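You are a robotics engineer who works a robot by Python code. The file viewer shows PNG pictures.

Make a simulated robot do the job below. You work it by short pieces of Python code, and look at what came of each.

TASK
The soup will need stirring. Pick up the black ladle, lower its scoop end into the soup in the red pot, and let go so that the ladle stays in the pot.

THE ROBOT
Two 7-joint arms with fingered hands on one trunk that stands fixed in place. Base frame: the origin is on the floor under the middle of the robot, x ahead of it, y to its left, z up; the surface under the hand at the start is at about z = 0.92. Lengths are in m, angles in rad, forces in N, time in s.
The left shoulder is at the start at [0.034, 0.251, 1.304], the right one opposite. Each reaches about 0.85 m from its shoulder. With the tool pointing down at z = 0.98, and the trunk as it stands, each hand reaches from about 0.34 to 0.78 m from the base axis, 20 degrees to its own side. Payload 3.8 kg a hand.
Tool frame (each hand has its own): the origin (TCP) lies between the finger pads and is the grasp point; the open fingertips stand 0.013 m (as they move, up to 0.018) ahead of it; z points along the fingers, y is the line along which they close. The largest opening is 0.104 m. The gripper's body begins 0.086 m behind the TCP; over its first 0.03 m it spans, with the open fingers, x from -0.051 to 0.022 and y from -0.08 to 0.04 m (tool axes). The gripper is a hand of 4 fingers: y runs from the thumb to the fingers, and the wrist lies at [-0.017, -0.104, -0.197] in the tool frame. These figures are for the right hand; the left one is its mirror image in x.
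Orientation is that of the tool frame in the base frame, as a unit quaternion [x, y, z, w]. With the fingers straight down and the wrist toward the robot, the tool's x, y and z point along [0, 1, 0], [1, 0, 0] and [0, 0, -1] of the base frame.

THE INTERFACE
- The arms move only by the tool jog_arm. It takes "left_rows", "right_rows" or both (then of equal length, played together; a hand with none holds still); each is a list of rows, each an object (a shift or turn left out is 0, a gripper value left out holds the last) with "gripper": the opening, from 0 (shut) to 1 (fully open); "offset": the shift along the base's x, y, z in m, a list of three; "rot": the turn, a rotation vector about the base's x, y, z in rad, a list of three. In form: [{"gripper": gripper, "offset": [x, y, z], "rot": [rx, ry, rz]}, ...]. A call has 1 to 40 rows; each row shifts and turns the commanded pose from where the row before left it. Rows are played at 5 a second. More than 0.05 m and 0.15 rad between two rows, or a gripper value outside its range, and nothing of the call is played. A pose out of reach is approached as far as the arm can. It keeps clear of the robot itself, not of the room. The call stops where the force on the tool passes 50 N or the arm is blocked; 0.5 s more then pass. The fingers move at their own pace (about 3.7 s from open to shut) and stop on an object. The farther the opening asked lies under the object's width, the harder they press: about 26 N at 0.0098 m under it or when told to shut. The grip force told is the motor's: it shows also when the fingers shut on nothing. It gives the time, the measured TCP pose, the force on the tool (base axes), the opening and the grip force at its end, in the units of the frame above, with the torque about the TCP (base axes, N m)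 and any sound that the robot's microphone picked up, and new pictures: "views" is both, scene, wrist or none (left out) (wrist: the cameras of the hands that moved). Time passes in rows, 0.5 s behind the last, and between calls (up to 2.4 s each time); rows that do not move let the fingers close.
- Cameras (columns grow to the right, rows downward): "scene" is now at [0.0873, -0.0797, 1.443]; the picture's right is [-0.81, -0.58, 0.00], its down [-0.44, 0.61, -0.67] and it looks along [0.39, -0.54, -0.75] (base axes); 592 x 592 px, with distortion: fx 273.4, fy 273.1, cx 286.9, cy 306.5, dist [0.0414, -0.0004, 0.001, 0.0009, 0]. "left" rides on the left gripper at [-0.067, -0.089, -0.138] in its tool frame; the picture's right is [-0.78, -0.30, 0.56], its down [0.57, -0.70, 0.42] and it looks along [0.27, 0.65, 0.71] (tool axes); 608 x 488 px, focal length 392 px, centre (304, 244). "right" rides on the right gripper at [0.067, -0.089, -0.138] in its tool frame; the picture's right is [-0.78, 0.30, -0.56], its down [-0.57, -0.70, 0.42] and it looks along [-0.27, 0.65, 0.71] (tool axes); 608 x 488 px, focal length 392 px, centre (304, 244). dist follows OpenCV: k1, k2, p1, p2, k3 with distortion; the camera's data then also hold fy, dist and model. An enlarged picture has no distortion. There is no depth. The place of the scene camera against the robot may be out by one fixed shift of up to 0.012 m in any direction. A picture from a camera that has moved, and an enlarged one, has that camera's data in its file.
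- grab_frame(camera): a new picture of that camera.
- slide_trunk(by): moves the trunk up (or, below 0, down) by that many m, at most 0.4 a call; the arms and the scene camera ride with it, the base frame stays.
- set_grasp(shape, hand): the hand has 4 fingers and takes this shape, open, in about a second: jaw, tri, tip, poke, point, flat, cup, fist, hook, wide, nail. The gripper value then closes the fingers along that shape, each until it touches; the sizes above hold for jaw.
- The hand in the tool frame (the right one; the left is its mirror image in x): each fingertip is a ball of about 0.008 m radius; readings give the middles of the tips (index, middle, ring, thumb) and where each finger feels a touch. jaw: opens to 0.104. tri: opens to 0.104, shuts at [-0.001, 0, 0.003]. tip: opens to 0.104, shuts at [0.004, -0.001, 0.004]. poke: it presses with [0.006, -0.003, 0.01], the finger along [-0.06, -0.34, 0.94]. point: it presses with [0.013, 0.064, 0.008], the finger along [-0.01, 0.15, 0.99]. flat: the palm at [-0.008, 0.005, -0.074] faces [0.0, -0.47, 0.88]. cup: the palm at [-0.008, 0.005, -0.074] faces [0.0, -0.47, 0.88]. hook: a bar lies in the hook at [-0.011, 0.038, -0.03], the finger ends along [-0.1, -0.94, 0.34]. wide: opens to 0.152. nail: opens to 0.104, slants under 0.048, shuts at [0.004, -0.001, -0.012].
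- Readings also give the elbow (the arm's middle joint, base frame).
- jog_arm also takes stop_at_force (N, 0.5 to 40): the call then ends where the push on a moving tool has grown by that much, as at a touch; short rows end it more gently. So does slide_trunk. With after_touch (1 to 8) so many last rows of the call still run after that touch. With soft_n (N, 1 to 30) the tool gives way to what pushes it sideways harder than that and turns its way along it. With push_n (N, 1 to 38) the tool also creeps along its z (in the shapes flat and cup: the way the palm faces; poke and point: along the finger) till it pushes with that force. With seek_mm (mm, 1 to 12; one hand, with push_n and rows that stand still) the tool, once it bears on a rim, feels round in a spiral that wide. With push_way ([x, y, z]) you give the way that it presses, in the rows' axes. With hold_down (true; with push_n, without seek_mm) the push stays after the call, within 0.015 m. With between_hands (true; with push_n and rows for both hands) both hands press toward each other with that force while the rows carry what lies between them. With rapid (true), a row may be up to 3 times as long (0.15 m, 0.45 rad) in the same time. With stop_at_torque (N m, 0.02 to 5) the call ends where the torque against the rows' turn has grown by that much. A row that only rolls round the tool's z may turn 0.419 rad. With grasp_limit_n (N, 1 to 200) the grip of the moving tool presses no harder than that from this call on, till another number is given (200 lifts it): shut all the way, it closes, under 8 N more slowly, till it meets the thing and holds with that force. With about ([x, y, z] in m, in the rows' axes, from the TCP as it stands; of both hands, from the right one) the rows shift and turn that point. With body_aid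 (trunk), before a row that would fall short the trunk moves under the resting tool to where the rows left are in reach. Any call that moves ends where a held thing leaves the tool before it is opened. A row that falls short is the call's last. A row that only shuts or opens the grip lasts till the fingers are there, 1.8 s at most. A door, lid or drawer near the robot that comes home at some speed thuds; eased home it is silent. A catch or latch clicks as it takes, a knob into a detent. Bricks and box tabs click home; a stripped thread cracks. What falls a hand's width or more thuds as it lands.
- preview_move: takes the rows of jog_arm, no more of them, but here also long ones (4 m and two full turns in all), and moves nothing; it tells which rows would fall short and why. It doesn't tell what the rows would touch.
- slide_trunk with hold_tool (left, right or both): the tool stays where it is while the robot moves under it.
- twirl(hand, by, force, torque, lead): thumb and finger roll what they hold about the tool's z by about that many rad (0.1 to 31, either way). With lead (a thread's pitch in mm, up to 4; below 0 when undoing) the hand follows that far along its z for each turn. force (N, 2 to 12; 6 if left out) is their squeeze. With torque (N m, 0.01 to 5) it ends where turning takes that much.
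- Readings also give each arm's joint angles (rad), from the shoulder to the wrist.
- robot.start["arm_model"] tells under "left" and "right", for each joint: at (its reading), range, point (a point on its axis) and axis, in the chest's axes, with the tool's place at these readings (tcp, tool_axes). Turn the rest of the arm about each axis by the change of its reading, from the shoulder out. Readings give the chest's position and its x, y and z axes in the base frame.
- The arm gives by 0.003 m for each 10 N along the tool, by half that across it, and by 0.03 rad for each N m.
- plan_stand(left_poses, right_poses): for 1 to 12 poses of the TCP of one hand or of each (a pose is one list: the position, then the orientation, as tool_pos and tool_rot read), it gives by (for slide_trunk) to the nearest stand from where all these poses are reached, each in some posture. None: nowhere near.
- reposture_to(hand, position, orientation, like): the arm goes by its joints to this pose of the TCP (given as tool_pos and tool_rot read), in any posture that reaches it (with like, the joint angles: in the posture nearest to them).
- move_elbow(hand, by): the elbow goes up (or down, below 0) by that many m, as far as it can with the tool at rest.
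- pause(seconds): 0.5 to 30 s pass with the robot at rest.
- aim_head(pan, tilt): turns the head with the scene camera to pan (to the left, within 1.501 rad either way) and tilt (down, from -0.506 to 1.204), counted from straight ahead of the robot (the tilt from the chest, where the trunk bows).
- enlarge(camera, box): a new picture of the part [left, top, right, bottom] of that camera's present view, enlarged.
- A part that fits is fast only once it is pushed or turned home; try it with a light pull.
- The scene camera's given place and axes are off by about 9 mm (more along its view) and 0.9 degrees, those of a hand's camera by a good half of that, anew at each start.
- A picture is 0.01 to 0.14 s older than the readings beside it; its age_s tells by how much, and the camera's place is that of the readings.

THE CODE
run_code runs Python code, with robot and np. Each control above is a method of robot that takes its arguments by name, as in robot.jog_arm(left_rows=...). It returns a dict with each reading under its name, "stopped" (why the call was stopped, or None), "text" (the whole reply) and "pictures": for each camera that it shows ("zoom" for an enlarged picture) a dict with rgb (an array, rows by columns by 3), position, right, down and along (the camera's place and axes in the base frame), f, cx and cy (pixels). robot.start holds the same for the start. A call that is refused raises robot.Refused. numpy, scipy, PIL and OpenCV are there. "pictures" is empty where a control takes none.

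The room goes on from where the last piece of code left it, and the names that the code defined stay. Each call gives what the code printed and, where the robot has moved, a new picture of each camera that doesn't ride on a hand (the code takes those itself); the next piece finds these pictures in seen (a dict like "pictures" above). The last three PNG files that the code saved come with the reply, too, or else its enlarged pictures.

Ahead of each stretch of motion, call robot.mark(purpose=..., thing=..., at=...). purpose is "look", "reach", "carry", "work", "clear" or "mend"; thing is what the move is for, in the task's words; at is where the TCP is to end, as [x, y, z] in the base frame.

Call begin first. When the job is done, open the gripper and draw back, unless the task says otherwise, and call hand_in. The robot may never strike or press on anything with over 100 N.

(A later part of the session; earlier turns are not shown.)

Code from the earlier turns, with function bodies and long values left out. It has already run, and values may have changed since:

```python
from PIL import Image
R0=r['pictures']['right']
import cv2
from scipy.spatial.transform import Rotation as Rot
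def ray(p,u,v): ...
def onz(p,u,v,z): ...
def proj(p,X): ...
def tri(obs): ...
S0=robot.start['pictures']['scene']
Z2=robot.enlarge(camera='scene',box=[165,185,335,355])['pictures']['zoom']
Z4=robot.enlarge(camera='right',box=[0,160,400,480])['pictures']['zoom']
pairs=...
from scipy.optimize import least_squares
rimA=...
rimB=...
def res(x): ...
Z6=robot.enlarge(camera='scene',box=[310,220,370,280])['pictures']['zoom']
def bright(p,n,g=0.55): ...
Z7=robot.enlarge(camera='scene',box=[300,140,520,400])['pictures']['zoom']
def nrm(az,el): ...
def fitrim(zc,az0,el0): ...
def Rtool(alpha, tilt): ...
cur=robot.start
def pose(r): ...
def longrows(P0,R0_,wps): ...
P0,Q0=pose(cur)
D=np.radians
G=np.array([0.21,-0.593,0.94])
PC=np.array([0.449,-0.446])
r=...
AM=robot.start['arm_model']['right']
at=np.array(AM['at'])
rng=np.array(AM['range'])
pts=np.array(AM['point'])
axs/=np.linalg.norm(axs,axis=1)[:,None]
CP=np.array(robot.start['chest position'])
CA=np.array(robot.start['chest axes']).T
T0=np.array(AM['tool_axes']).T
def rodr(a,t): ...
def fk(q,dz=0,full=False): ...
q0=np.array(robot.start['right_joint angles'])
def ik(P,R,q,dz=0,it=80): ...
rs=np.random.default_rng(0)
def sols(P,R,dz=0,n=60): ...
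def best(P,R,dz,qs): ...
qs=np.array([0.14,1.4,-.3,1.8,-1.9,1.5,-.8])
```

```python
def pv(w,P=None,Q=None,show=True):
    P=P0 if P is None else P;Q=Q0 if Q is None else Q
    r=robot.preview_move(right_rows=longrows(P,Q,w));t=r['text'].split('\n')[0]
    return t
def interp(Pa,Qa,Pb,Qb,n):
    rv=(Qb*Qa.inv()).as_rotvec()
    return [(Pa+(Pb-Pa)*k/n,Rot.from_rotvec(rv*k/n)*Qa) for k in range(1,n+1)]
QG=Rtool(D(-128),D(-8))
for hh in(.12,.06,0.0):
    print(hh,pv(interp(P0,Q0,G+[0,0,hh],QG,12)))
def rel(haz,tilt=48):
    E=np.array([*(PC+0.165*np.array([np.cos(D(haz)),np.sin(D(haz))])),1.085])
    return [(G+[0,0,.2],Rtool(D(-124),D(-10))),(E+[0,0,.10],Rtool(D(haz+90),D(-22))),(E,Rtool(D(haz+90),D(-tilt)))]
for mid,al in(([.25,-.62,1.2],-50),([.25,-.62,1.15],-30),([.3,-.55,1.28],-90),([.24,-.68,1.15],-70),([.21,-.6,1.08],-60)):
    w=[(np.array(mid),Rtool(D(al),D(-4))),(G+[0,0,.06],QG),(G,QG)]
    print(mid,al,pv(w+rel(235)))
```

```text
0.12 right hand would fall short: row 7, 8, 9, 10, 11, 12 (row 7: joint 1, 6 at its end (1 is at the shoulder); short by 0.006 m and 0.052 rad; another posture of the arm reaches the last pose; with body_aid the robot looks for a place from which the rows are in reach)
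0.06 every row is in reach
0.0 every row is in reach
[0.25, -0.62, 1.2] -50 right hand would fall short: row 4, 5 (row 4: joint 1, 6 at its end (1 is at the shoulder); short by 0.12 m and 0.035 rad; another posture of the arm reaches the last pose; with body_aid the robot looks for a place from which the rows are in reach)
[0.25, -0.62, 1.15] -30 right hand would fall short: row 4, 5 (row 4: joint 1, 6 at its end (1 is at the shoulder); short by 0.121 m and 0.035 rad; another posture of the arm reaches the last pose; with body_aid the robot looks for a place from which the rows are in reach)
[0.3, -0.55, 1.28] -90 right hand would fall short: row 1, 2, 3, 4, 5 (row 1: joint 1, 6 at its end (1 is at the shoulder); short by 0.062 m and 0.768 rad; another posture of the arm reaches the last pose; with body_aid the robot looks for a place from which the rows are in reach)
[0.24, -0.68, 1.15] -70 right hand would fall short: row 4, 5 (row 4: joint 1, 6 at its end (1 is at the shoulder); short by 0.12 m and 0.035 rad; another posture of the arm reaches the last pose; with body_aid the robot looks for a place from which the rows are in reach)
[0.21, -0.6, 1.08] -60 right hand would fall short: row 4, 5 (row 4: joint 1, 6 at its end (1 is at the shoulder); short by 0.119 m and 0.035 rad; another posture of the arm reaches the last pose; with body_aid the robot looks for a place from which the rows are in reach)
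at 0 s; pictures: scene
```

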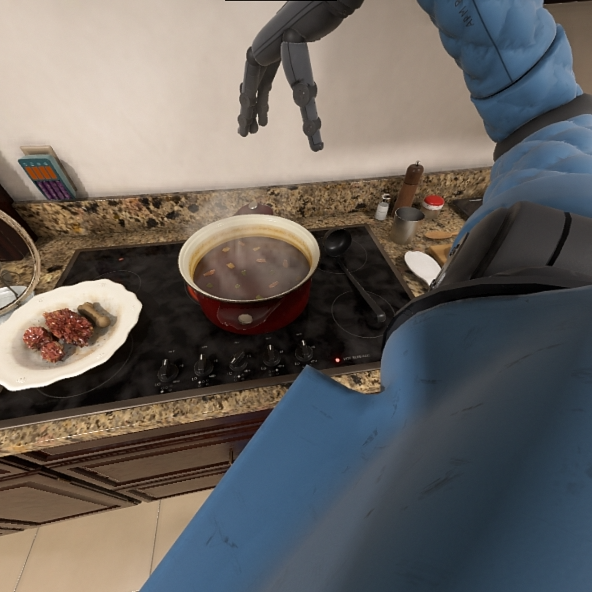

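```python
w0=[(np.array([.25,-.60,1.17]),Rtool(D(-60),D(-4))),(G+[0,0,.06],QG),(G,QG)]
def Epos(haz,r=.165,z=1.085): return np.array([*(PC+r*np.array([np.cos(D(haz)),np.sin(D(haz))])),z])
for lift in ([([.19,-.64,1.02],-112,-4),([.2,-.68,1.11],-90,-4)],[([.21,-.60,1.02],-122,0),([.22,-.62,1.10],-108,0)],[([.19,-.68,1.02],-100,-8),([.22,-.72,1.11],-75,-8)]):
  for haz in(225,245,265):
    w=w0+[(np.array(p),Rtool(D(a),D(t))) for p,a,t in lift]+[(Epos(haz,.21,1.14),Rtool(D(haz+90),D(-12))),(Epos(haz,.18,1.13),Rtool(D(haz+90),D(-35))),(Epos(haz),Rtool(D(haz+90),D(-48)))]
    print(lift[1],haz,pv(w)[:170])
qh,e=ik(G+[0,0,.08],QG,np.array([0.06,2.02,-0.63,2.06,-1.66,1.47,-0.57]))
for k in np.linspace(0,1,9):
    p,r,PP,_=fk(q0+(qh-q0)*k,0,True);print(np.round(p,3),np.round(r[:,2],2),np.round(PP[3],2),np.round(PP[5],2))
```

```text
([0.2, -0.68, 1.11], -90, -4) 225 every row is in reach
([0.2, -0.68, 1.11], -90, -4) 245 every row is in reach
([0.2, -0.68, 1.11], -90, -4) 265 right hand would fall short: row 6, 7 (row 6: joint 1, 7 at its end (1 is at the shoulder); short by 0.014 m and 0.087 rad; another posture of the arm reaches the last po
([0.22, -0.62, 1.1], -108, 0) 225 every row is in reach
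([0.22, -0.62, 1.1], -108, 0) 245 every row is in reach
([0.22, -0.62, 1.1], -108, 0) 265 right hand would fall short: row 6, 7 (row 6: joint 1, 7 at its end (1 is at the shoulder); short by 0.008 m and 0.07 rad; another posture of the arm reaches the last pos
([0.22, -0.72, 1.11], -75, -8) 225 every row is in reach
([0.22, -0.72, 1.11], -75, -8) 245 every row is in reach
([0.22, -0.72, 1.11], -75, -8) 265 right hand would fall short: row 6, 7 (row 6: joint 7 at its end (1 is at the shoulder); short by 0.021 m and 0.105 rad; another posture of the arm reaches the last pose;
[ 0.355 -0.438  1.299] [ 0. -0. -1.] [ 0.06 -0.57  1.3 ] [ 0.25 -0.45  1.5 ]
[ 0.364 -0.432  1.259] [-0.12  0.1  -0.99] [ 0.06 -0.57  1.32] [ 0.28 -0.45  1.47]
[ 0.367 -0.433  1.218] [-0.2   0.2  -0.96] [ 0.06 -0.57  1.33] [ 0.31 -0.44  1.43]
[ 0.363 -0.442  1.175] [-0.24  0.28 -0.93] [ 0.06 -0.57  1.34] [ 0.33 -0.44  1.39]
[ 0.351 -0.459  1.133] [-0.23  0.33 -0.92] [ 0.06 -0.57  1.36] [ 0.34 -0.45  1.36]
[ 0.33  -0.484  1.094] [-0.2   0.34 -0.92] [ 0.06 -0.57  1.37] [ 0.34 -0.46  1.32]
[ 0.3   -0.515  1.06 ] [-0.16  0.31 -0.94] [ 0.06 -0.56  1.38] [ 0.33 -0.48  1.28]
[ 0.26  -0.553  1.035] [-0.12  0.22 -0.97] [ 0.06 -0.56  1.4 ] [ 0.31 -0.49  1.24]
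[ 0.21  -0.593  1.02 ] [-0.11  0.09 -0.99] [ 0.06 -0.56  1.41] [ 0.28 -0.52  1.22]
at 0 s; pictures: scene
```

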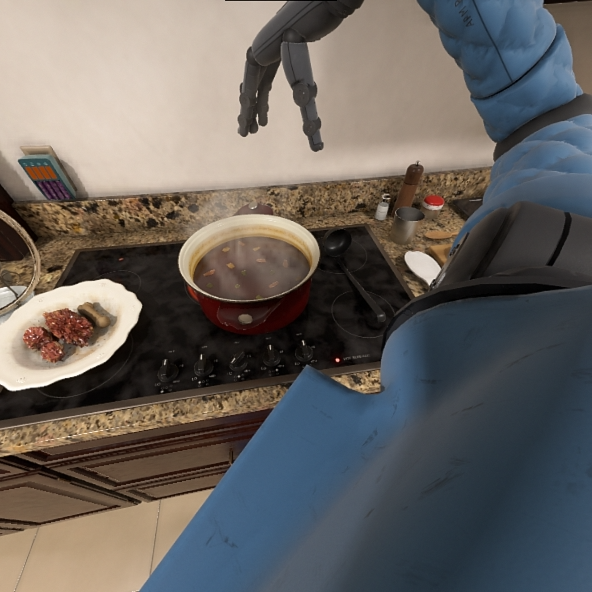

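```python
QA=Rtool(D(52),D(8));H=G+[0,0,.10]
c=[]
for i in range(500):
    q,e=ik(H,QA,rs.uniform(rng[:,0],rng[:,1]))
    if e>1e-3: continue
    m=np.minimum(q-rng[:,0],rng[:,1]-q).min()
    if m<.15: continue
    path=[fk(q0+(q-q0)*k,0,True) for k in np.linspace(0,1,15)]
    L=sum(np.linalg.norm(a[0]-b[0]) for a,b in zip(path,path[1:]))
    A=sum(Rot.from_matrix(a[1]@b[1].T).magnitude() for a,b in zip(path,path[1:]))
    c.append((L+.1*A,L,A,m,q,path))
c.sort(key=lambda a:a[0]);keep=[]
for k in c:
    if all(np.abs(k[4]-j[4]).max()>.4 for j in keep): keep.append(k)
for k in keep[:14]: print(np.round(k[1:4],2),np.round(k[4],2),'el',np.round(k[5][-1][2][3],2),'mid',np.round(k[5][7][0],2),np.round(k[5][7][1][:,2],2))
# does a plain jog get there by another way?
for mid,al in(([.2,-.62,1.15],0),([.15,-.7,1.1],-20),([.2,-.75,1.1],0),([.25,-.5,1.2],0),([.21,-.6,1.0],-30)):
    print(mid,pv([(np.array(mid),Rtool(D(al),0)),(G+[0,0,.05],QA),(G,QA)])[:150])
```

```text
code6:28: RuntimeWarning: divide by zero encountered in scalar divide
  dq*=min(1,.4/np.abs(dq).max())
[0.65 1.08 0.15] [-0.83  2.41 -1.1   1.58 -2.2  -1.39 -2.75] el [ 0.21 -0.49  1.44] mid [ 0.46 -0.5   1.03] [ 0.14 -0.08 -0.99]
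[0.63 1.4  0.25] [-0.41  2.25 -1.05  1.58 -2.62 -1.15 -2.47] el [ 0.13 -0.52  1.46] mid [ 0.51 -0.51  1.11] [ 0.31 -0.14 -0.94]
[0.42 5.62 0.16] [-0.59  0.95  1.06  1.58 -1.4   1.84  1.93] el [-0.05 -0.53  1.16] mid [ 0.39 -0.52  1.21] [ 0.78  0.47 -0.41]
[0.42 5.63 0.15] [-1.    1.06  1.14  1.58 -1.16  1.59  1.85] el [-0.07 -0.55  1.23] mid [ 0.4  -0.5   1.19] [ 0.73  0.55 -0.41]
[0.44 5.58 0.59] [ 1.32  1.98 -1.65  1.58 -0.76  1.27  1.62] el [-0.06 -0.56  1.33] mid [ 0.4  -0.47  1.21] [ 0.59  0.58 -0.56]
[0.45 5.6  0.58] [ 0.89  1.98 -1.44  1.58 -0.54  1.16  1.47] el [-0.04 -0.56  1.37] mid [ 0.4  -0.44  1.18] [ 0.51  0.68 -0.53]
[0.46 5.57 0.55] [ 1.82  2.02 -1.88  1.58 -1.    1.44  1.77] el [-0.08 -0.55  1.27] mid [ 0.39 -0.52  1.24] [ 0.68  0.44 -0.59]
[0.46 5.63 0.54] [ 0.49  2.02 -1.26  1.58 -0.28  1.08  1.28] el [-0.01 -0.55  1.41] mid [ 0.38 -0.42  1.16] [ 0.41  0.77 -0.49]
[0.48 5.67 0.46] [ 0.07  2.1  -1.11  1.58  0.06  1.06  1.02] el [ 0.04 -0.54  1.44] mid [ 0.36 -0.39  1.14] [ 0.3   0.86 -0.42]
[0.51 5.58 0.35] [ 2.25  2.1  -2.03  1.58 -1.22  1.65  1.88] el [-0.07 -0.54  1.21] mid [ 0.37 -0.56  1.28] [ 0.76  0.28 -0.59]
[0.5  5.73 0.34] [-0.34  2.23 -1.05  1.58  0.46  1.13  0.72] el [ 0.11 -0.52  1.46] mid [ 0.32 -0.36  1.13] [ 0.16  0.94 -0.31]
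[0.53 5.81 0.18] [-0.77  2.39 -1.08  1.58  0.88  1.35  0.42] el [ 0.2  -0.49  1.44] mid [ 0.27 -0.34  1.12] [ 0.03  0.99 -0.16]
[1.23 3.56 0.15] [1.77 0.55 1.86 1.58 1.4  1.85 0.2 ] el [ 0.29 -0.45  1.34] mid [-0.06 -0.43  1.46] [-0.64  0.75 -0.17]
[1.41 3.95 0.52] [2.18 0.68 2.01 1.58 1.05 1.49 0.33] el [ 0.24 -0.48  1.42] mid [-0.12 -0.42  1.48] [-0.57  0.82 -0.08]
[0.2, -0.62, 1.15] right hand would fall short: row 1, 2, 3 (row 1: joint 7 at its end (1 is at the shoulder); short by 0.148 m and 0.0 rad; another posture of the arm r
[0.15, -0.7, 1.1] right hand would fall short: row 1, 2, 3 (row 1: joint 7 at its end (1 is at the shoulder); short by 0.188 m and 0.175 rad; another posture of the arm
[0.2, -0.75, 1.1] right hand would fall short: row 1, 2, 3 (row 1: joint 7 at its end (1 is at the shoulder); short by 0.277 m and 0.0 rad; another posture of the arm r
[0.25, -0.5, 1.2] right hand would fall short: row 2, 3 (row 2: joint 7 at its end (1 is at the shoulder); short by 0.229 m and 0.908 rad; another posture of the arm re
[0.21, -0.6, 1.0] right hand would fall short: row 2, 3 (row 2: joint 1, 7 at its end (1 is at the shoulder); short by 0.01 m and 1.274 rad; another posture of the arm
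at 0 s; pictures: scene
```

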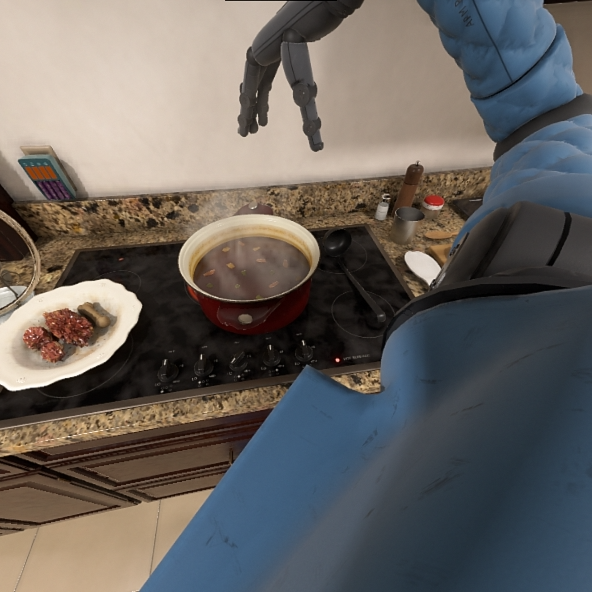

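```python
qs=np.array([1.32,1.98,-1.65,1.58,-0.76,1.27,1.62])
for haz in(160,142,120,100,80,60):
    print(haz,best(Epos(haz),Rtool(D(haz-90),D(48)),0,qs))
    print('   up',best(Epos(haz,.19,1.16),Rtool(D(haz-90),D(20)),0,qs))
print('lift',best(G+[0,0,.2],Rtool(D(52),D(10)),0,qs))
hp=np.array([[0.012,0.067,0.012],[-0.043,0.067,0.01],[0,-0.069,0.01],[.067,-.089,-.138],[-.05,.04,-.1],[-.017,-.104,-.197]])
for qq in(qs,np.array([1.6,2.0,-1.77,1.58,-.88,1.35,1.7])):
  qh,e=ik(H,QA,qq);print(qh)
  for k in np.linspace(0,1,13):
    p,r,PP,_=fk(q0+(qh-q0)*k,0,True);W=p+hp@r.T
    dr=np.hypot(np.maximum(np.linalg.norm(W[:,:2]-PC,axis=1)-.16,0),np.maximum(W[:,2]-1.062,0))
    print(np.round(p,3),np.round(r[:,2],2),'pot',round(dr.min(),3),'cam',np.round(W[3],2),'el',np.round(PP[3],2),'wr',np.round(PP[5],2))
print('wall foot',onz(S0,40,238,.917),onz(S0,370,211,.917),'cup top',onz(Z7,300,168,1.02),'spoonrest',onz(Z7,330,290,.935))
```

```text
160 0.43 [ 1.81  1.36 -2.13  1.56 -0.56  1.58  2.21] el [ 0.13 -0.56  1.31] wr [ 0.41 -0.54  1.2 ]
   up 0.49 [ 1.33  1.7  -1.2   2.02 -0.8   1.45  2.35] el [ 0.02 -0.58  1.32] wr [ 0.31 -0.51  1.34]
142 0.54 [ 1.61  1.46 -1.88  1.72 -0.56  1.29  2.46] el [ 0.1  -0.57  1.29] wr [ 0.38 -0.52  1.2 ]
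   up 0.34 [ 0.63  1.8  -0.6   2.17 -0.79  1.05  2.62] el [ 0.02 -0.57  1.36] wr [ 0.3  -0.46  1.34]
120 0.59 [-0.56  1.97 -0.01  1.88  0.05  0.75  2.19] el [ 0.13 -0.55  1.39] wr [ 0.35 -0.49  1.2 ]
   up 0.23 [-0.02  2.25 -0.21  2.28 -0.36  0.4   2.6 ] el [ 0.07 -0.51  1.5 ] wr [ 0.3  -0.41  1.34]
100 0.51 [-0.57  1.94  0.05  2.    0.21  0.35  2.26] el [ 0.13 -0.55  1.38] wr [ 0.34 -0.46  1.2 ]
   up 0.24 [ 2.1   1.4  -1.97  2.27 -1.67  0.89 -2.26] el [ 0.11 -0.56  1.33] wr [ 0.33 -0.36  1.34]
80 0.02 [ 2.18  1.36 -2.55  2.06 -2.01  0.16 -1.7 ] el [ 0.12 -0.56  1.33] wr [ 0.35 -0.42  1.2 ]
   up 0.34 [ 1.87  1.23 -1.74  2.18 -1.97  1.04 -1.77] el [ 0.17 -0.55  1.33] wr [ 0.36 -0.32  1.34]
60 None
   up None
lift 0.53 [ 1.11  2.04 -1.27  1.57 -0.68  1.46  1.75] el [-0.07 -0.55  1.37] wr [ 0.19 -0.71  1.33]
[ 1.3198  1.9778 -1.6522  1.5776 -0.7579  1.2657  1.6247]
[ 0.355 -0.438  1.299] [ 0. -0. -1.] pot 0.225 cam [ 0.27 -0.37  1.44] el [ 0.06 -0.57  1.3 ] wr [ 0.25 -0.45  1.5 ]
[ 0.365 -0.419  1.286] [-0.07  0.25 -0.96] pot 0.195 cam [ 0.31 -0.37  1.45] el [ 0.06 -0.57  1.31] wr [ 0.27 -0.46  1.49]
[ 0.376 -0.41   1.273] [-0.06  0.48 -0.87] pot 0.165 cam [ 0.35 -0.38  1.45] el [ 0.06 -0.57  1.32] wr [ 0.29 -0.47  1.47]
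[ 0.387 -0.41   1.261] [ 0.03  0.65 -0.76] pot 0.139 cam [ 0.39 -0.42  1.44] el [ 0.05 -0.57  1.33] wr [ 0.31 -0.48  1.46]
[ 0.396 -0.422  1.246] [ 0.2   0.73 -0.65] pot 0.118 cam [ 0.41 -0.46  1.42] el [ 0.05 -0.57  1.34] wr [ 0.32 -0.49  1.44]
[ 0.402 -0.444  1.227] [ 0.4   0.71 -0.58] pot 0.1 cam [ 0.42 -0.52  1.39] el [ 0.04 -0.57  1.35] wr [ 0.32 -0.52  1.42]
[ 0.399 -0.474  1.205] [ 0.59  0.58 -0.56] pot 0.08 cam [ 0.4  -0.57  1.35] el [ 0.03 -0.57  1.35] wr [ 0.32 -0.54  1.4 ]
[ 0.387 -0.508  1.18 ] [ 0.7   0.37 -0.61] pot 0.057 cam [ 0.37 -0.62  1.31] el [ 0.02 -0.57  1.35] wr [ 0.31 -0.57  1.38]
[ 0.363 -0.542  1.151] [ 0.7   0.14 -0.7 ] pot 0.036 cam [ 0.31 -0.66  1.27] el [ 0.   -0.57  1.36] wr [ 0.3  -0.6   1.36]
[ 0.329 -0.57   1.122] [ 0.58 -0.05 -0.81] pot 0.023 cam [ 0.25 -0.67  1.24] el [-0.01 -0.57  1.35] wr [ 0.28 -0.63  1.33]
[ 0.29  -0.588  1.093] [ 0.37 -0.14 -0.92] pot 0.022 cam [ 0.19 -0.67  1.22] el [-0.03 -0.57  1.35] wr [ 0.25 -0.66  1.3 ]
[ 0.248 -0.596  1.065] [ 0.11 -0.09 -0.99] pot 0.011 cam [ 0.15 -0.65  1.2 ] el [-0.05 -0.56  1.34] wr [ 0.22 -0.68  1.27]
[ 0.21  -0.593  1.04 ] [-0.11  0.09 -0.99] pot 0.044 cam [ 0.12 -0.63  1.19] el [-0.06 -0.56  1.33] wr [ 0.18 -0.7   1.23]
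[ 1.5885  1.9942 -1.781   1.5778 -0.8881  1.3522  1.7075]
[ 0.355 -0.438  1.299] [ 0. -0. -1.] pot 0.225 cam [ 0.27 -0.37  1.44] el [ 0.06 -0.57  1.3 ] wr [ 0.25 -0.45  1.5 ]
[ 0.365 -0.422  1.289] [-0.05  0.25 -0.97] pot 0.2 cam [ 0.31 -0.37  1.45] el [ 0.06 -0.57  1.31] wr [ 0.27 -0.46  1.49]
[ 0.377 -0.415  1.281] [-0.03  0.47 -0.88] pot 0.174 cam [ 0.35 -0.39  1.45] el [ 0.06 -0.57  1.32] wr [ 0.29 -0.47  1.48]
[ 0.388 -0.42   1.271] [ 0.08  0.63 -0.78] pot 0.152 cam [ 0.38 -0.42  1.45] el [ 0.05 -0.57  1.33] wr [ 0.3  -0.48  1.47]
[ 0.397 -0.435  1.259] [ 0.25  0.69 -0.67] pot 0.132 cam [ 0.41 -0.47  1.43] el [ 0.04 -0.57  1.34] wr [ 0.31 -0.5   1.46]
[ 0.402 -0.461  1.244] [ 0.46  0.65 -0.6 ] pot 0.116 cam [ 0.41 -0.53  1.41] el [ 0.03 -0.57  1.35] wr [ 0.31 -0.52  1.44]
[ 0.397 -0.495  1.224] [ 0.64  0.51 -0.58] pot 0.1 cam [ 0.39 -0.59  1.38] el [ 0.02 -0.57  1.35] wr [ 0.31 -0.55  1.42]
[ 0.383 -0.531  1.199] [ 0.74  0.29 -0.61] pot 0.076 cam [ 0.35 -0.64  1.34] el [ 0.01 -0.57  1.35] wr [ 0.3  -0.57  1.4 ]
[ 0.357 -0.565  1.17 ] [ 0.73  0.06 -0.69] pot 0.053 cam [ 0.3  -0.67  1.3 ] el [-0.01 -0.57  1.35] wr [ 0.29 -0.61  1.38]
[ 0.322 -0.591  1.138] [ 0.59 -0.12 -0.8 ] pot 0.043 cam [ 0.24 -0.68  1.26] el [-0.03 -0.57  1.34] wr [ 0.26 -0.64  1.35]
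[ 0.282 -0.605  1.105] [ 0.37 -0.19 -0.91] pot 0.031 cam [ 0.18 -0.68  1.23] el [-0.04 -0.57  1.33] wr [ 0.24 -0.66  1.32]
[ 0.243 -0.605  1.072] [ 0.11 -0.12 -0.99] pot 0.021 cam [ 0.14 -0.66  1.21] el [-0.06 -0.56  1.32] wr [ 0.21 -0.69  1.28]
[ 0.21  -0.593  1.04 ] [-0.11  0.09 -0.99] pot 0.044 cam [ 0.12 -0.63  1.19] el [-0.07 -0.56  1.3 ] wr [ 0.18 -0.7   1.23]
wall foot [ 1.1695 -0.2408  0.917 ] [ 0.3857 -1.0249  0.917 ] cup top [ 0.2257 -0.8884  1.02  ] spoonrest [ 0.1247 -0.789   0.935 ]
at 0 s; pictures: none, as the robot has not moved
```

```python
H=np.array([0.195,-0.605,1.13])
qh,e=ik(H,QA,np.array([1.35,1.98,-1.5,1.58,-.8,1.45,1.75]));print(qh,e)
for k in np.linspace(0,1,13):
    p,r,PP,_=fk(q0+(qh-q0)*k,0,True);W=p+hp@r.T
    dr=np.hypot(np.maximum(np.linalg.norm(W[:,:2]-PC,axis=1)-.16,0),np.maximum(W[:,2]-1.062,0))
    print(np.round(p,3),'pot',round(dr.min(),3),'el',np.round(PP[3],2))
print(robot.plan_stand(right_poses=[[*H,*QA.as_quat()],[*G,*QA.as_quat()],[*Epos(150),*Rtool(D(60),D(48)).as_quat()]])['text'])
Z9=robot.enlarge(camera='scene',box=[400,0,592,260])['pictures']['zoom']
```

```text
[ 1.3661  2.0512 -1.4182  1.5672 -0.7996  1.52    1.7633] 2.3031397997509664e-05
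[ 0.355 -0.438  1.299] pot 0.225 el [ 0.06 -0.57  1.3 ]
[ 0.362 -0.423  1.293] pot 0.203 el [ 0.06 -0.57  1.32]
[ 0.371 -0.416  1.288] pot 0.181 el [ 0.06 -0.57  1.33]
[ 0.38  -0.42   1.282] pot 0.163 el [ 0.05 -0.57  1.34]
[ 0.387 -0.435  1.276] pot 0.149 el [ 0.04 -0.57  1.35]
[ 0.39  -0.46   1.266] pot 0.139 el [ 0.03 -0.57  1.36]
[ 0.385 -0.492  1.252] pot 0.129 el [ 0.02 -0.57  1.36]
[ 0.37  -0.527  1.236] pot 0.114 el [ 0.   -0.57  1.37]
[ 0.344 -0.561  1.216] pot 0.101 el [-0.01 -0.57  1.37]
[ 0.309 -0.588  1.194] pot 0.097 el [-0.03 -0.56  1.37]
[ 0.269 -0.604  1.172] pot 0.097 el [-0.05 -0.56  1.36]
[ 0.23  -0.609  1.15 ] pot 0.085 el [-0.07 -0.56  1.35]
[ 0.195 -0.605  1.13 ] pot 0.082 el [-0.08 -0.55  1.34]
by: 0.0
at 0 s; pictures: scene, 050_zoom.png
```

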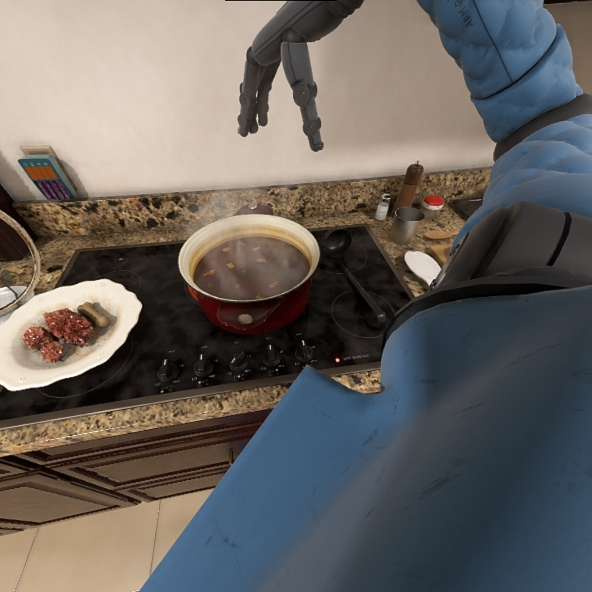

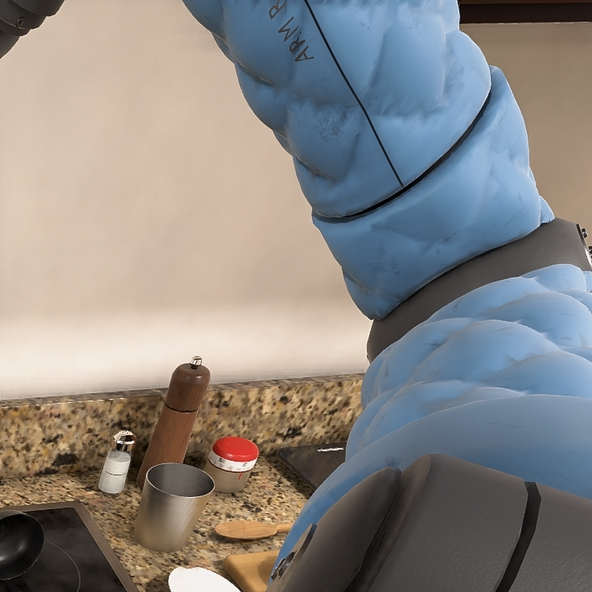

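```python
robot.mark(purpose='reach',thing='black ladle',at=G.tolist())
r=robot.reposture_to(hand='right',position=H.tolist(),orientation=QA.as_quat().tolist(),like=qh.tolist())
def show(r):
    print('\n'.join(l for l in r['text'].split('\n') if not l.startswith('left_') and not l.startswith('chest axes')))
show(r);cur=r
R1=robot.grab_frame(camera='right')['pictures']['right'];bright(R1,'r1.png',.6)
```

```text
t: 6.5
right_tool_pos: [0.1944, -0.6056, 1.1312]
right_tool_rot: [0.324, 0.944, 0.024, -0.065]
right_wrist_force: [-1.6, -0.1, -0.6]
right_ft_torque: [0.0, -0.02, 0.0]
right_opening: 0.1036
right_grasp_force: 0.1
right_shape: jaw
right_fingertips: [[0.0112, 0.0591, 0.0032], [-0.0118, 0.0594, 0.0037], [-0.0348, 0.059, -0.0002], [0.0006, -0.0595, 0.0008]]
right_joint angles: [1.398, 2.058, -1.428, 1.573, -0.812, 1.536, 1.77]
right_elbow: [-0.0855, -0.5498, 1.3358]
trunk travel left (down, up): [-0.455, 0.301]
chest position: [0.0167, -0.0017, 1.3032]
head pan, tilt: [-0.949, 0.841]
at 7 s; pictures: scene, r1.png
```

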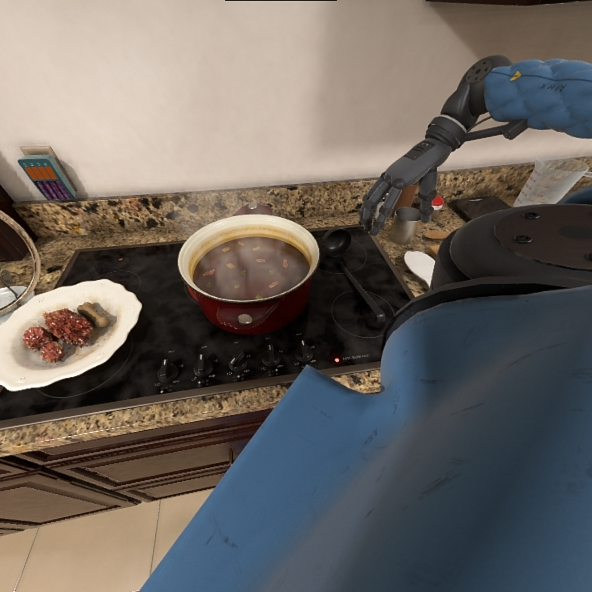

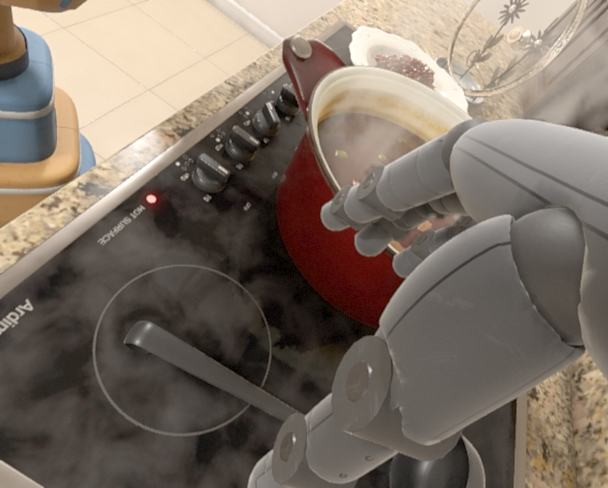

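```python
R1z=robot.enlarge(camera='right',box=[80,255,320,448])['pictures']['zoom'];bright(R1z,'r1z.png',.6)
S1z=robot.enlarge(camera='scene',box=[300,260,410,370])['pictures']['zoom'];bright(S1z,'s1z.png',.55)
R1y=robot.enlarge(camera='right',box=[90,120,270,264])['pictures']['zoom'];bright(R1y,'r1y.png',.7)
```

```text
at 7 s; pictures: r1z.png, s1z.png, r1y.png
```

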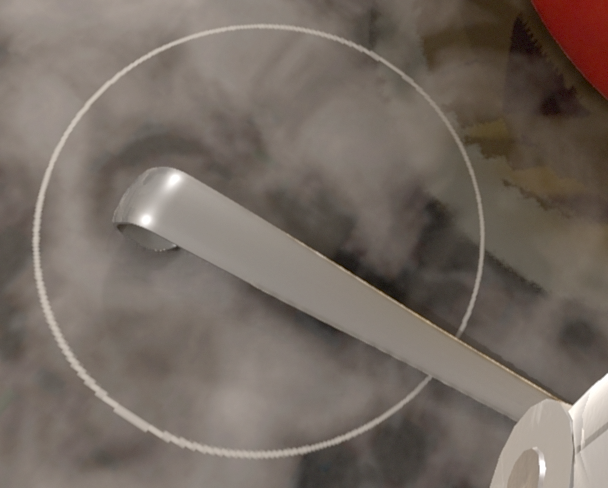

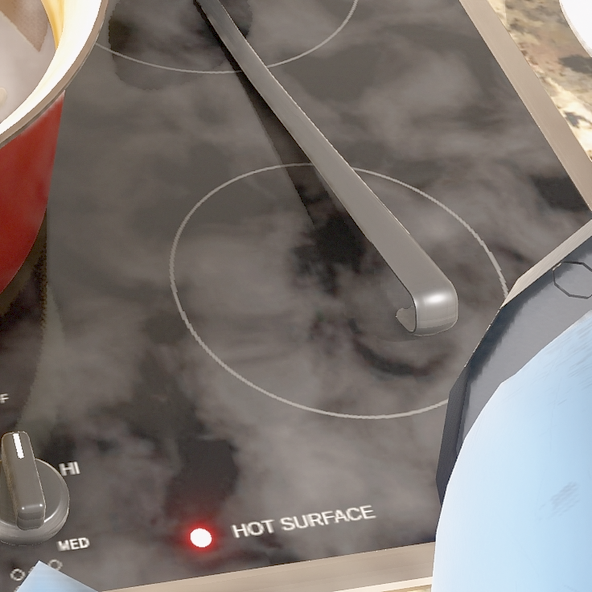

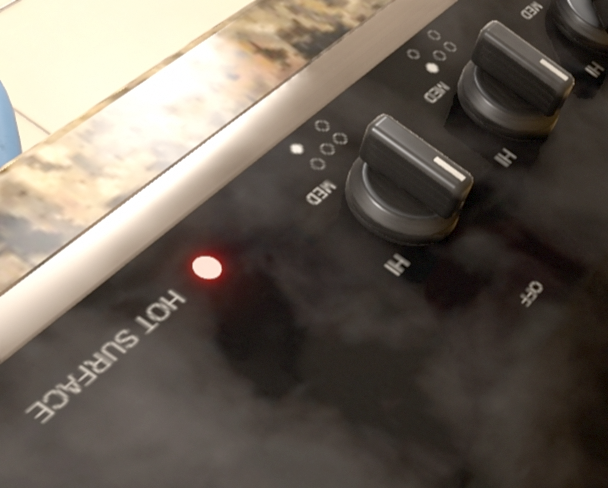

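```python
for a,b in[((201,537),(207,267)),((70,469),(397,265)),((74,544),(321,193)),((240,531),(174,299)),((368,513),(38,411))]: print(tri([(S1z,*a),(R1y,*b)]))
ringS=[(300,164),(240,175),(195,205),(172,260),(182,315),(225,370),(300,408),(370,417),(430,408),(400,181),(450,210),(490,255),(504,288)]
ringR=[(260,26),(180,40),(100,92),(55,160),(36,245),(55,335),(110,404),(180,443),(260,455),(340,440),(410,398),(472,305),(482,240),(462,150),(400,72),(330,37)]
def res(x): return [np.linalg.norm(onz(p,u,v,x[2])[:2]-x[:2])-x[3] for p,P_ in((S1z,ringS),(R1z,ringR)) for u,v in P_]
f=least_squares(res,[.18,-.57,.92,.08]);print('ring',f.x,np.abs(f.fun).max())
for p,P_ in((S1z,ringS),(R1z,ringR)):
    for zz in(.915,.925):
        g=least_squares(lambda x:[np.linalg.norm(onz(p,u,v,zz)[:2]-x[:2])-x[2] for u,v in P_],[.18,-.57,.08]);print(zz,g.x)
def edge(pa,A,pb,B):
    # polyline in pa (planes), points in pb
    o,d1=ray(pa,*A[0]);_,d2=ray(pa,*A[1]);n=np.cross(d1,d2)
    out=[]
    for b in B:
        ob,d=ray(pb,*b);out.append(ob+d*((o-ob)@n)/(d@n))
    return np.array(out)
Ep=edge(S1z,[(311,162),(405,288)],R1z,[(185,173),(300,241),(400,303),(460,338),(555,397)])
Ef=edge(S1z,[(351,166),(447,281)],R1z,[(165,240+8),(260,291),(350,335),(430,376),(515,421)])
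print(Ep);print(Ef)
```

```text
(array([ 0.1809, -0.3921,  0.9278]), [0.003963889051614647, 0.003963889051614654])
(array([ 0.2409, -0.3893,  0.928 ]), [0.004249298181085916, 0.0042492981810858714])
(array([ 0.2207, -0.3602,  0.9276]), [0.004086756440734928, 0.0040867564407349325])
(array([ 0.1699, -0.4039,  0.9273]), [0.004252449528004536, 0.004252449528004567])
(array([ 0.1313, -0.4415,  0.9269]), [0.003947003712150376, 0.00394700371215041])
ring [ 0.1963 -0.5473  0.9276  0.0765] 0.00540332558582815
0.915 [ 0.1937 -0.5583  0.0784]
0.925 [ 0.1916 -0.5492  0.0769]
0.915 [ 0.2038 -0.5441  0.0796]
0.925 [ 0.201  -0.5469  0.0774]
[[ 0.1646 -0.5369  0.9575]
 [ 0.1979 -0.5636  0.9532]
 [ 0.2287 -0.589   0.9484]
 [ 0.2479 -0.6044  0.946 ]
 [ 0.2799 -0.6308  0.941 ]]
[[ 0.1568 -0.5585  0.9529]
 [ 0.1832 -0.5767  0.9513]
 [ 0.2097 -0.5956  0.9489]
 [ 0.2343 -0.6138  0.9461]
 [ 0.2619 -0.6345  0.9426]]
at 7 s; pictures: none, as the robot has not moved
```

```python
def smooth(n): 
    k=np.arange(n+1)/n;return k*k*(3-2*k)
def rows_to(Pa,Qa,Pb,Qb,n,g=None):
    s=np.diff(smooth(n));rv=(Qb*Qa.inv()).as_rotvec()
    rows=[dict(offset=((Pb-Pa)*d).tolist(),rot=(rv*d).tolist()) for d in s]
    if g is not None:
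        for i,r in enumerate(rows): r['gripper']=float(g[0]+(g[1]-g[0])*min(1,(i+1)/(n-1)))
    return rows
G=np.array([0.211,-0.591,0.946]);QG=Rtool(D(52.4),D(6))
P1,Q1=pose(cur);H2=G+[0,0,.04]
w=[(H2,QG),(G,QG),(G+[0,0,.16],QG),(Epos(160,.2,1.15),Rtool(D(70),D(15))),(Epos(160,.17,1.10),Rtool(D(70),D(52)))]
print(pv(w,P1,Q1))
robot.mark(purpose='reach',thing='black ladle',at=G.tolist())
r=robot.jog_arm(right_rows=rows_to(P1,Q1,H2,QG,11,(1,.5)),views='wrist');show(r);cur=r
R2=r['pictures']['right'];bright(R2,'r2.png',.6)
S2z=robot.enlarge(camera='scene',box=[310,225,420,335])['pictures']['zoom'];bright(S2z,'s2z.png',.55)
R2z=robot.enlarge(camera='right',box=[130,210,430,451])['pictures']['zoom'];bright(R2z,'r2z.png',.6)
```

```text
every row is in reach
t: 9.2
right_tool_pos: [0.2124, -0.5913, 0.9865]
right_tool_rot: [0.324, 0.944, 0.017, -0.052]
right_wrist_force: [0.0, -0.2, -1.0]
right_ft_torque: [0.02, 0.0, 0.03]
right_opening: 0.05
right_grasp_force: 0.0
right_shape: jaw
right_fingertips: [[0.0101, 0.032, 0.0038], [-0.011, 0.0329, 0.004], [-0.032, 0.0335, -0.0007], [-0.0001, -0.0332, 0.0033]]
right_joint angles: [1.417, 1.944, -1.859, 1.564, -0.766, 1.143, 1.534]
right_elbow: [-0.0553, -0.5605, 1.3116]
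right joints allow a turn about the tool's z of: [1.047, -5.061]
trunk travel left (down, up): [-0.455, 0.301]
chest position: [0.0169, -0.0018, 1.3033]
head pan, tilt: [-0.949, 0.841]
at 9 s; pictures: scene, r2.png, s2z.png, r2z.png
```

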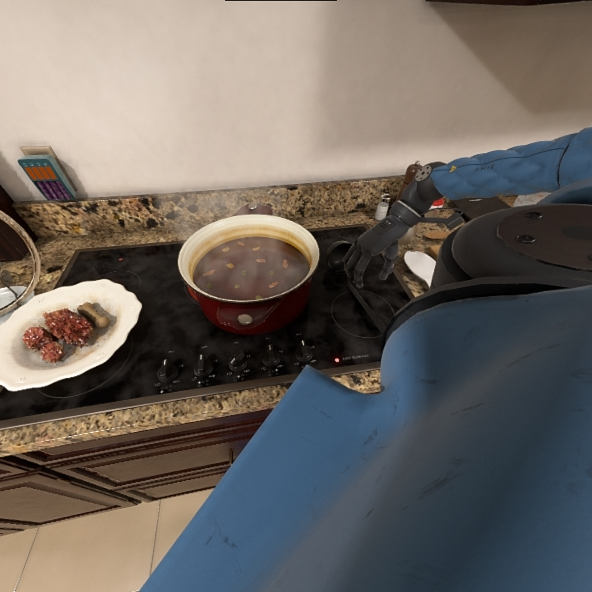

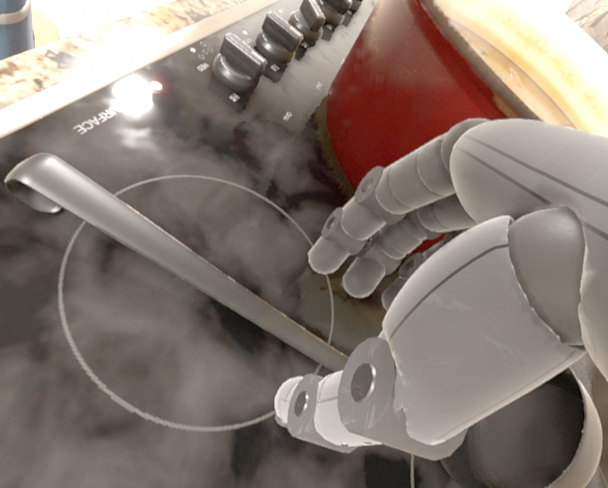

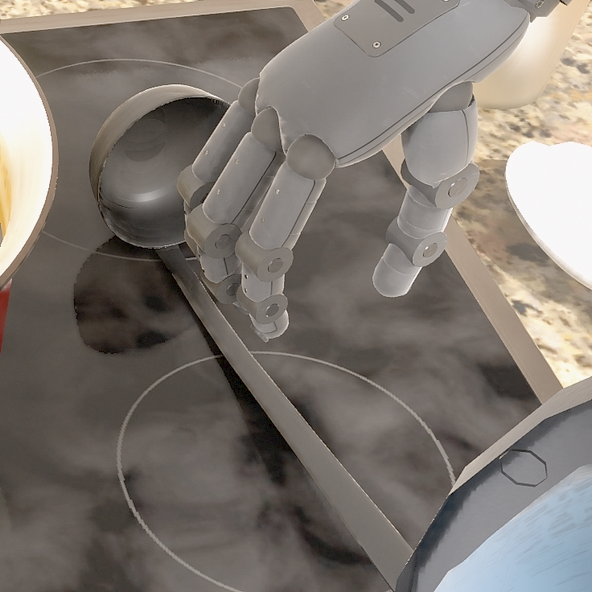

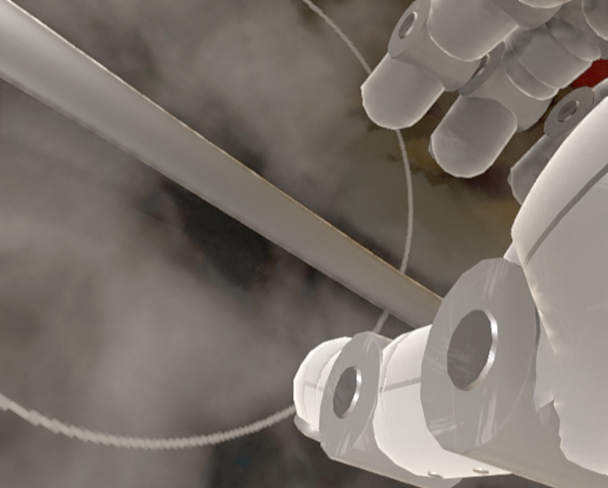

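```python
R3=robot.grab_frame(camera='right')['pictures']['right']
R3z=robot.enlarge(camera='right',box=[0,125,360,414])['pictures']['zoom'];bright(R3z,'r3z.png',.6)
S3z=robot.enlarge(camera='scene',box=[330,265,400,335])['pictures']['zoom'];bright(S3z,'s3z.png',.5)
S3b=robot.enlarge(camera='scene',box=[312,232,372,292])['pictures']['zoom'];bright(S3b,'s3b.png',.5)
print(np.abs(R3['rgb'].astype(float)-R2['rgb'])[140:230,0:120].mean())
```

```text
7.292993827160494
at 9 s; pictures: r3z.png, s3z.png, s3b.png
```

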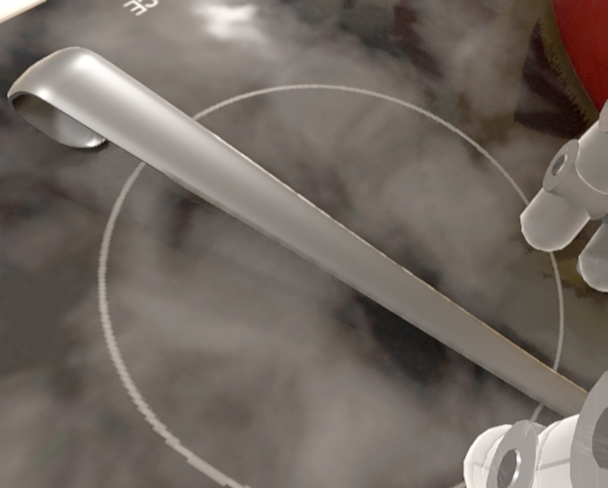

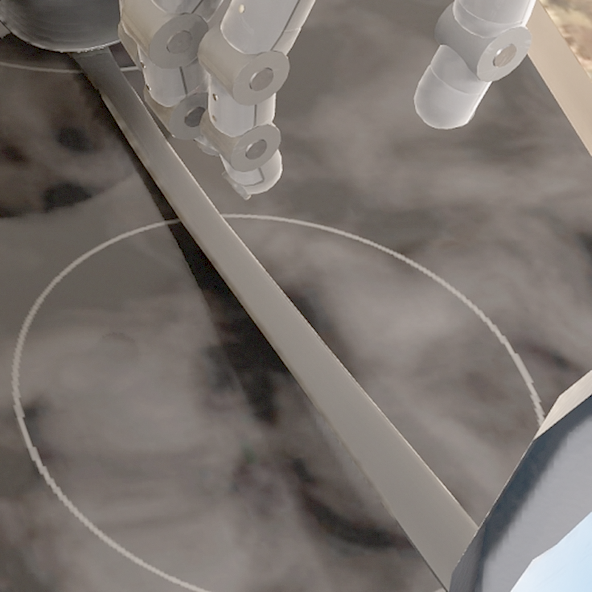

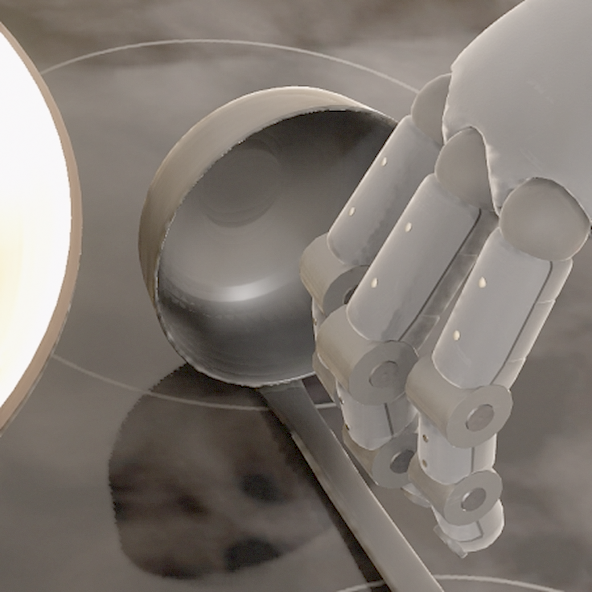

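```python
def adj(p,x):
    M=np.stack([p['right'],p['down'],p['along']],1);M2=M@Rot.from_rotvec(x[3:6]).as_matrix()
    q=dict(p);q['position']=np.array(p['position'])+M@x[:3];q['right'],q['down'],q['along']=M2.T;return q
P2,Q2=pose(cur);tips=P2+Q2.apply(np.array(cur['right_fingertips']))
print(proj(S3z,tips),proj(R2z,tips))
hob=[((201,537),(207,267)),((70,469),(397,265)),((74,544),(321,193)),((240,531),(174,299)),((368,513),(38,411))]
ringR2=[(187,175),(140,182),(70,240),(59,290),(75,350),(120,402),(200,429),(260,421),(332,310),(300,232),(250,190)]
def gap(pa,a,pb,b):
    o,d=ray(pa,*a);o2,d2=ray(pb,*b);n=np.cross(d,d2);return (o-o2)@n/np.linalg.norm(n)
def res(x):
    xs,xr=x[:6],x[6:12];cx,cy,zh,rr=x[12:16];pc=x[16:20];r=[]
    r+=list(xs/np.r_[.006,.006,.009,[.01]*3])+list(xr/np.r_[.003,.003,.005,[.006]*3])
    z2,z4,s1,r1y,r1z,r2,r2z,s3=adj(Z2,xs),adj(Z4,xr),adj(S1z,xs),adj(R1y,xr),adj(R1z,xr),adj(R2,xr),adj(R2z,xr),adj(S3z,xs)
    r+=[gap(z2,a,z4,b)/.0015 for a,b in pairs]
    for a,b in hob: r+=list((onz(s1,*a,zh)-onz(r1y,*b,zh))[:2]/.0012)
    for p,P_ in((s1,ringS),(r1z,ringR),(r2,ringR2)): r+=[(np.linalg.norm(onz(p,u,v,zh)[:2]-[cx,cy])-rr)/.001 for u,v in P_]
    for p,P_ in((z2,rimA),(z4,rimB)): r+=[(np.linalg.norm(onz(p,u,v,pc[2])[:2]-pc[:2])-pc[3])/.003 for u,v in P_]
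    for p,uv,i in((r2z,(392,97),0),(r2z,(461,146),1),(s3,(443,101),3),(s3,(256,168),0)):
        o,d=ray(p,*uv);r+=list(np.cross(tips[i]-o,d)/.001)
    return np.array(r)
f=least_squares(res,np.r_[np.zeros(12),.196,-.547,.925,.077,.449,-.446,1.06,.16],x_scale=.01)
print(f.x,np.sqrt(np.mean(f.fun**2)),f.fun[-12:]);XS,XR=f.x[:6],f.x[6:12];ZH=f.x[14];POT=f.x[16:20]
s3,r3=adj(S3z,XS),adj(R3z,XR)
Ep=edge(s3,[(186,228),(440,580)],r3,[(100,55),(195,119),(300,194),(400,264),(480,320),(555,371)])
Ef=edge(s3,[(222,216),(478,527)],r3,[(105,140),(143,162),(250,228),(350,288),(450,349),(540,403)])
print(Ep);print(Ef)
print('old');print(edge(adj(S1z,XS),[(311,162),(405,288)],adj(R1z,XR),[(185,173),(400,303),(555,397)]),edge(adj(S1z,XS),[(351,166),(447,281)],adj(R1z,XR),[(178,246),(350,335),(515,421)]))
print('neck',onz(adj(S3b,XS),282,386,ZH+.004),onz(adj(Z6,XS),260,359,ZH+.004))
```

```text
[[228.8713 191.5169]
 [192.0964 149.7441]
 [159.9851  96.3597]
 [416.3965 124.7727]] [[354.3925 102.3809]
 [419.5567 146.7618]
 [493.0558 183.1471]
 [297.7252 374.2219]]
[-0.0023  0.0019  0.0112 -0.0069 -0.0015 -0.0044 -0.0064  0.0018  0.0115
  0.0044 -0.0117  0.0078  0.1942 -0.5413  0.9224  0.0752  0.448  -0.4379
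  1.056   0.1558] 0.5963701460818087 [ 0.5851 -0.3063  0.306   0.165  -0.2266  0.0591 -0.0955 -0.0676  0.0589
 -0.5015  0.5276 -0.7049]
[[ 0.1205 -0.4819  0.9487]
 [ 0.1436 -0.5002  0.9454]
 [ 0.1714 -0.5231  0.9404]
 [ 0.2005 -0.5468  0.9355]
 [ 0.2258 -0.5674  0.9312]
 [ 0.2513 -0.5878  0.9273]]
[[ 0.121  -0.5082  0.9454]
 [ 0.1297 -0.5144  0.9443]
 [ 0.1558 -0.5338  0.94  ]
 [ 0.1827 -0.5535  0.936 ]
 [ 0.2124 -0.5755  0.9314]
 [ 0.2419 -0.5971  0.927 ]]
old
[[ 0.1607 -0.5299  0.948 ]
 [ 0.2242 -0.5815  0.9379]
 [ 0.2749 -0.6228  0.9298]] [[ 0.1563 -0.552   0.9455]
 [ 0.2052 -0.5882  0.939 ]
 [ 0.2569 -0.6265  0.932 ]]
neck [ 0.3078 -0.6394  0.9264] [ 0.3496 -0.6885  0.9264]
at 9 s; pictures: none, as the robot has not moved
```

```python
g=least_squares(lambda x:res(x)[:-12],f.x,x_scale=.01);print(g.x,np.sum(g.fun**2),np.sum(f.fun**2))
s3n,r3n=adj(S3z,g.x[:6]),adj(R3z,g.x[6:12])
print(edge(s3n,[(186,228),(440,580)],r3n,[(195,119),(300,194),(400,264)]),edge(s3n,[(222,216),(478,527)],r3n,[(143,162),(250,228),(350,288)]))
X,e=tri([(s3n,256,168),(adj(R2z,g.x[6:12]),392,97)]);print('index seen',Q2.inv().apply(X-tips[0]),e)
def over(p,pts3,name,rad=.008,g=.6):
    im=np.ascontiguousarray((255*(p['rgb']/255.)**g).astype(np.uint8))
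    for X,uv in zip(pts3,proj(p,pts3)):
        rr=p['f']*rad/((X-p['position'])@p['along'])
        cv2.circle(im,(int(round(uv[0])),int(round(uv[1]))),max(2,int(rr)),(255,0,0),1)
    Image.fromarray(im).save(name)
Ra=robot.enlarge(camera='right',box=[220,220,490,437])['pictures']['zoom']
Sa=robot.enlarge(camera='scene',box=[340,250,395,305])['pictures']['zoom']
over(adj(Ra,XR),tips,'oa.png',g=.8);over(adj(Sa,XS),tips,'ob.png')
over(adj(R0,XR),P0+Q0.apply(np.array(robot.start['right_fingertips'])),'oc.png',g=.8)
```

```text
[ 0.0003 -0.0047  0.0032 -0.0055 -0.0011 -0.0048 -0.0025 -0.0006  0.0014
  0.005  -0.0117  0.0075  0.1923 -0.5442  0.9324  0.0754  0.4422 -0.4361
  1.0708  0.1542] 30.364193002263438 41.61191008310363
[[ 0.1414 -0.5028  0.9555]
 [ 0.1693 -0.5258  0.9504]
 [ 0.1984 -0.5495  0.9456]] [[ 0.1275 -0.517   0.9543]
 [ 0.1537 -0.5365  0.9501]
 [ 0.1806 -0.5562  0.9461]]
index seen [ 0.0019 -0.0037 -0.0112] [0.00022293262036979228, 0.0002229326203699149]
at 9 s; pictures: oa.png, ob.png, oc.png
```

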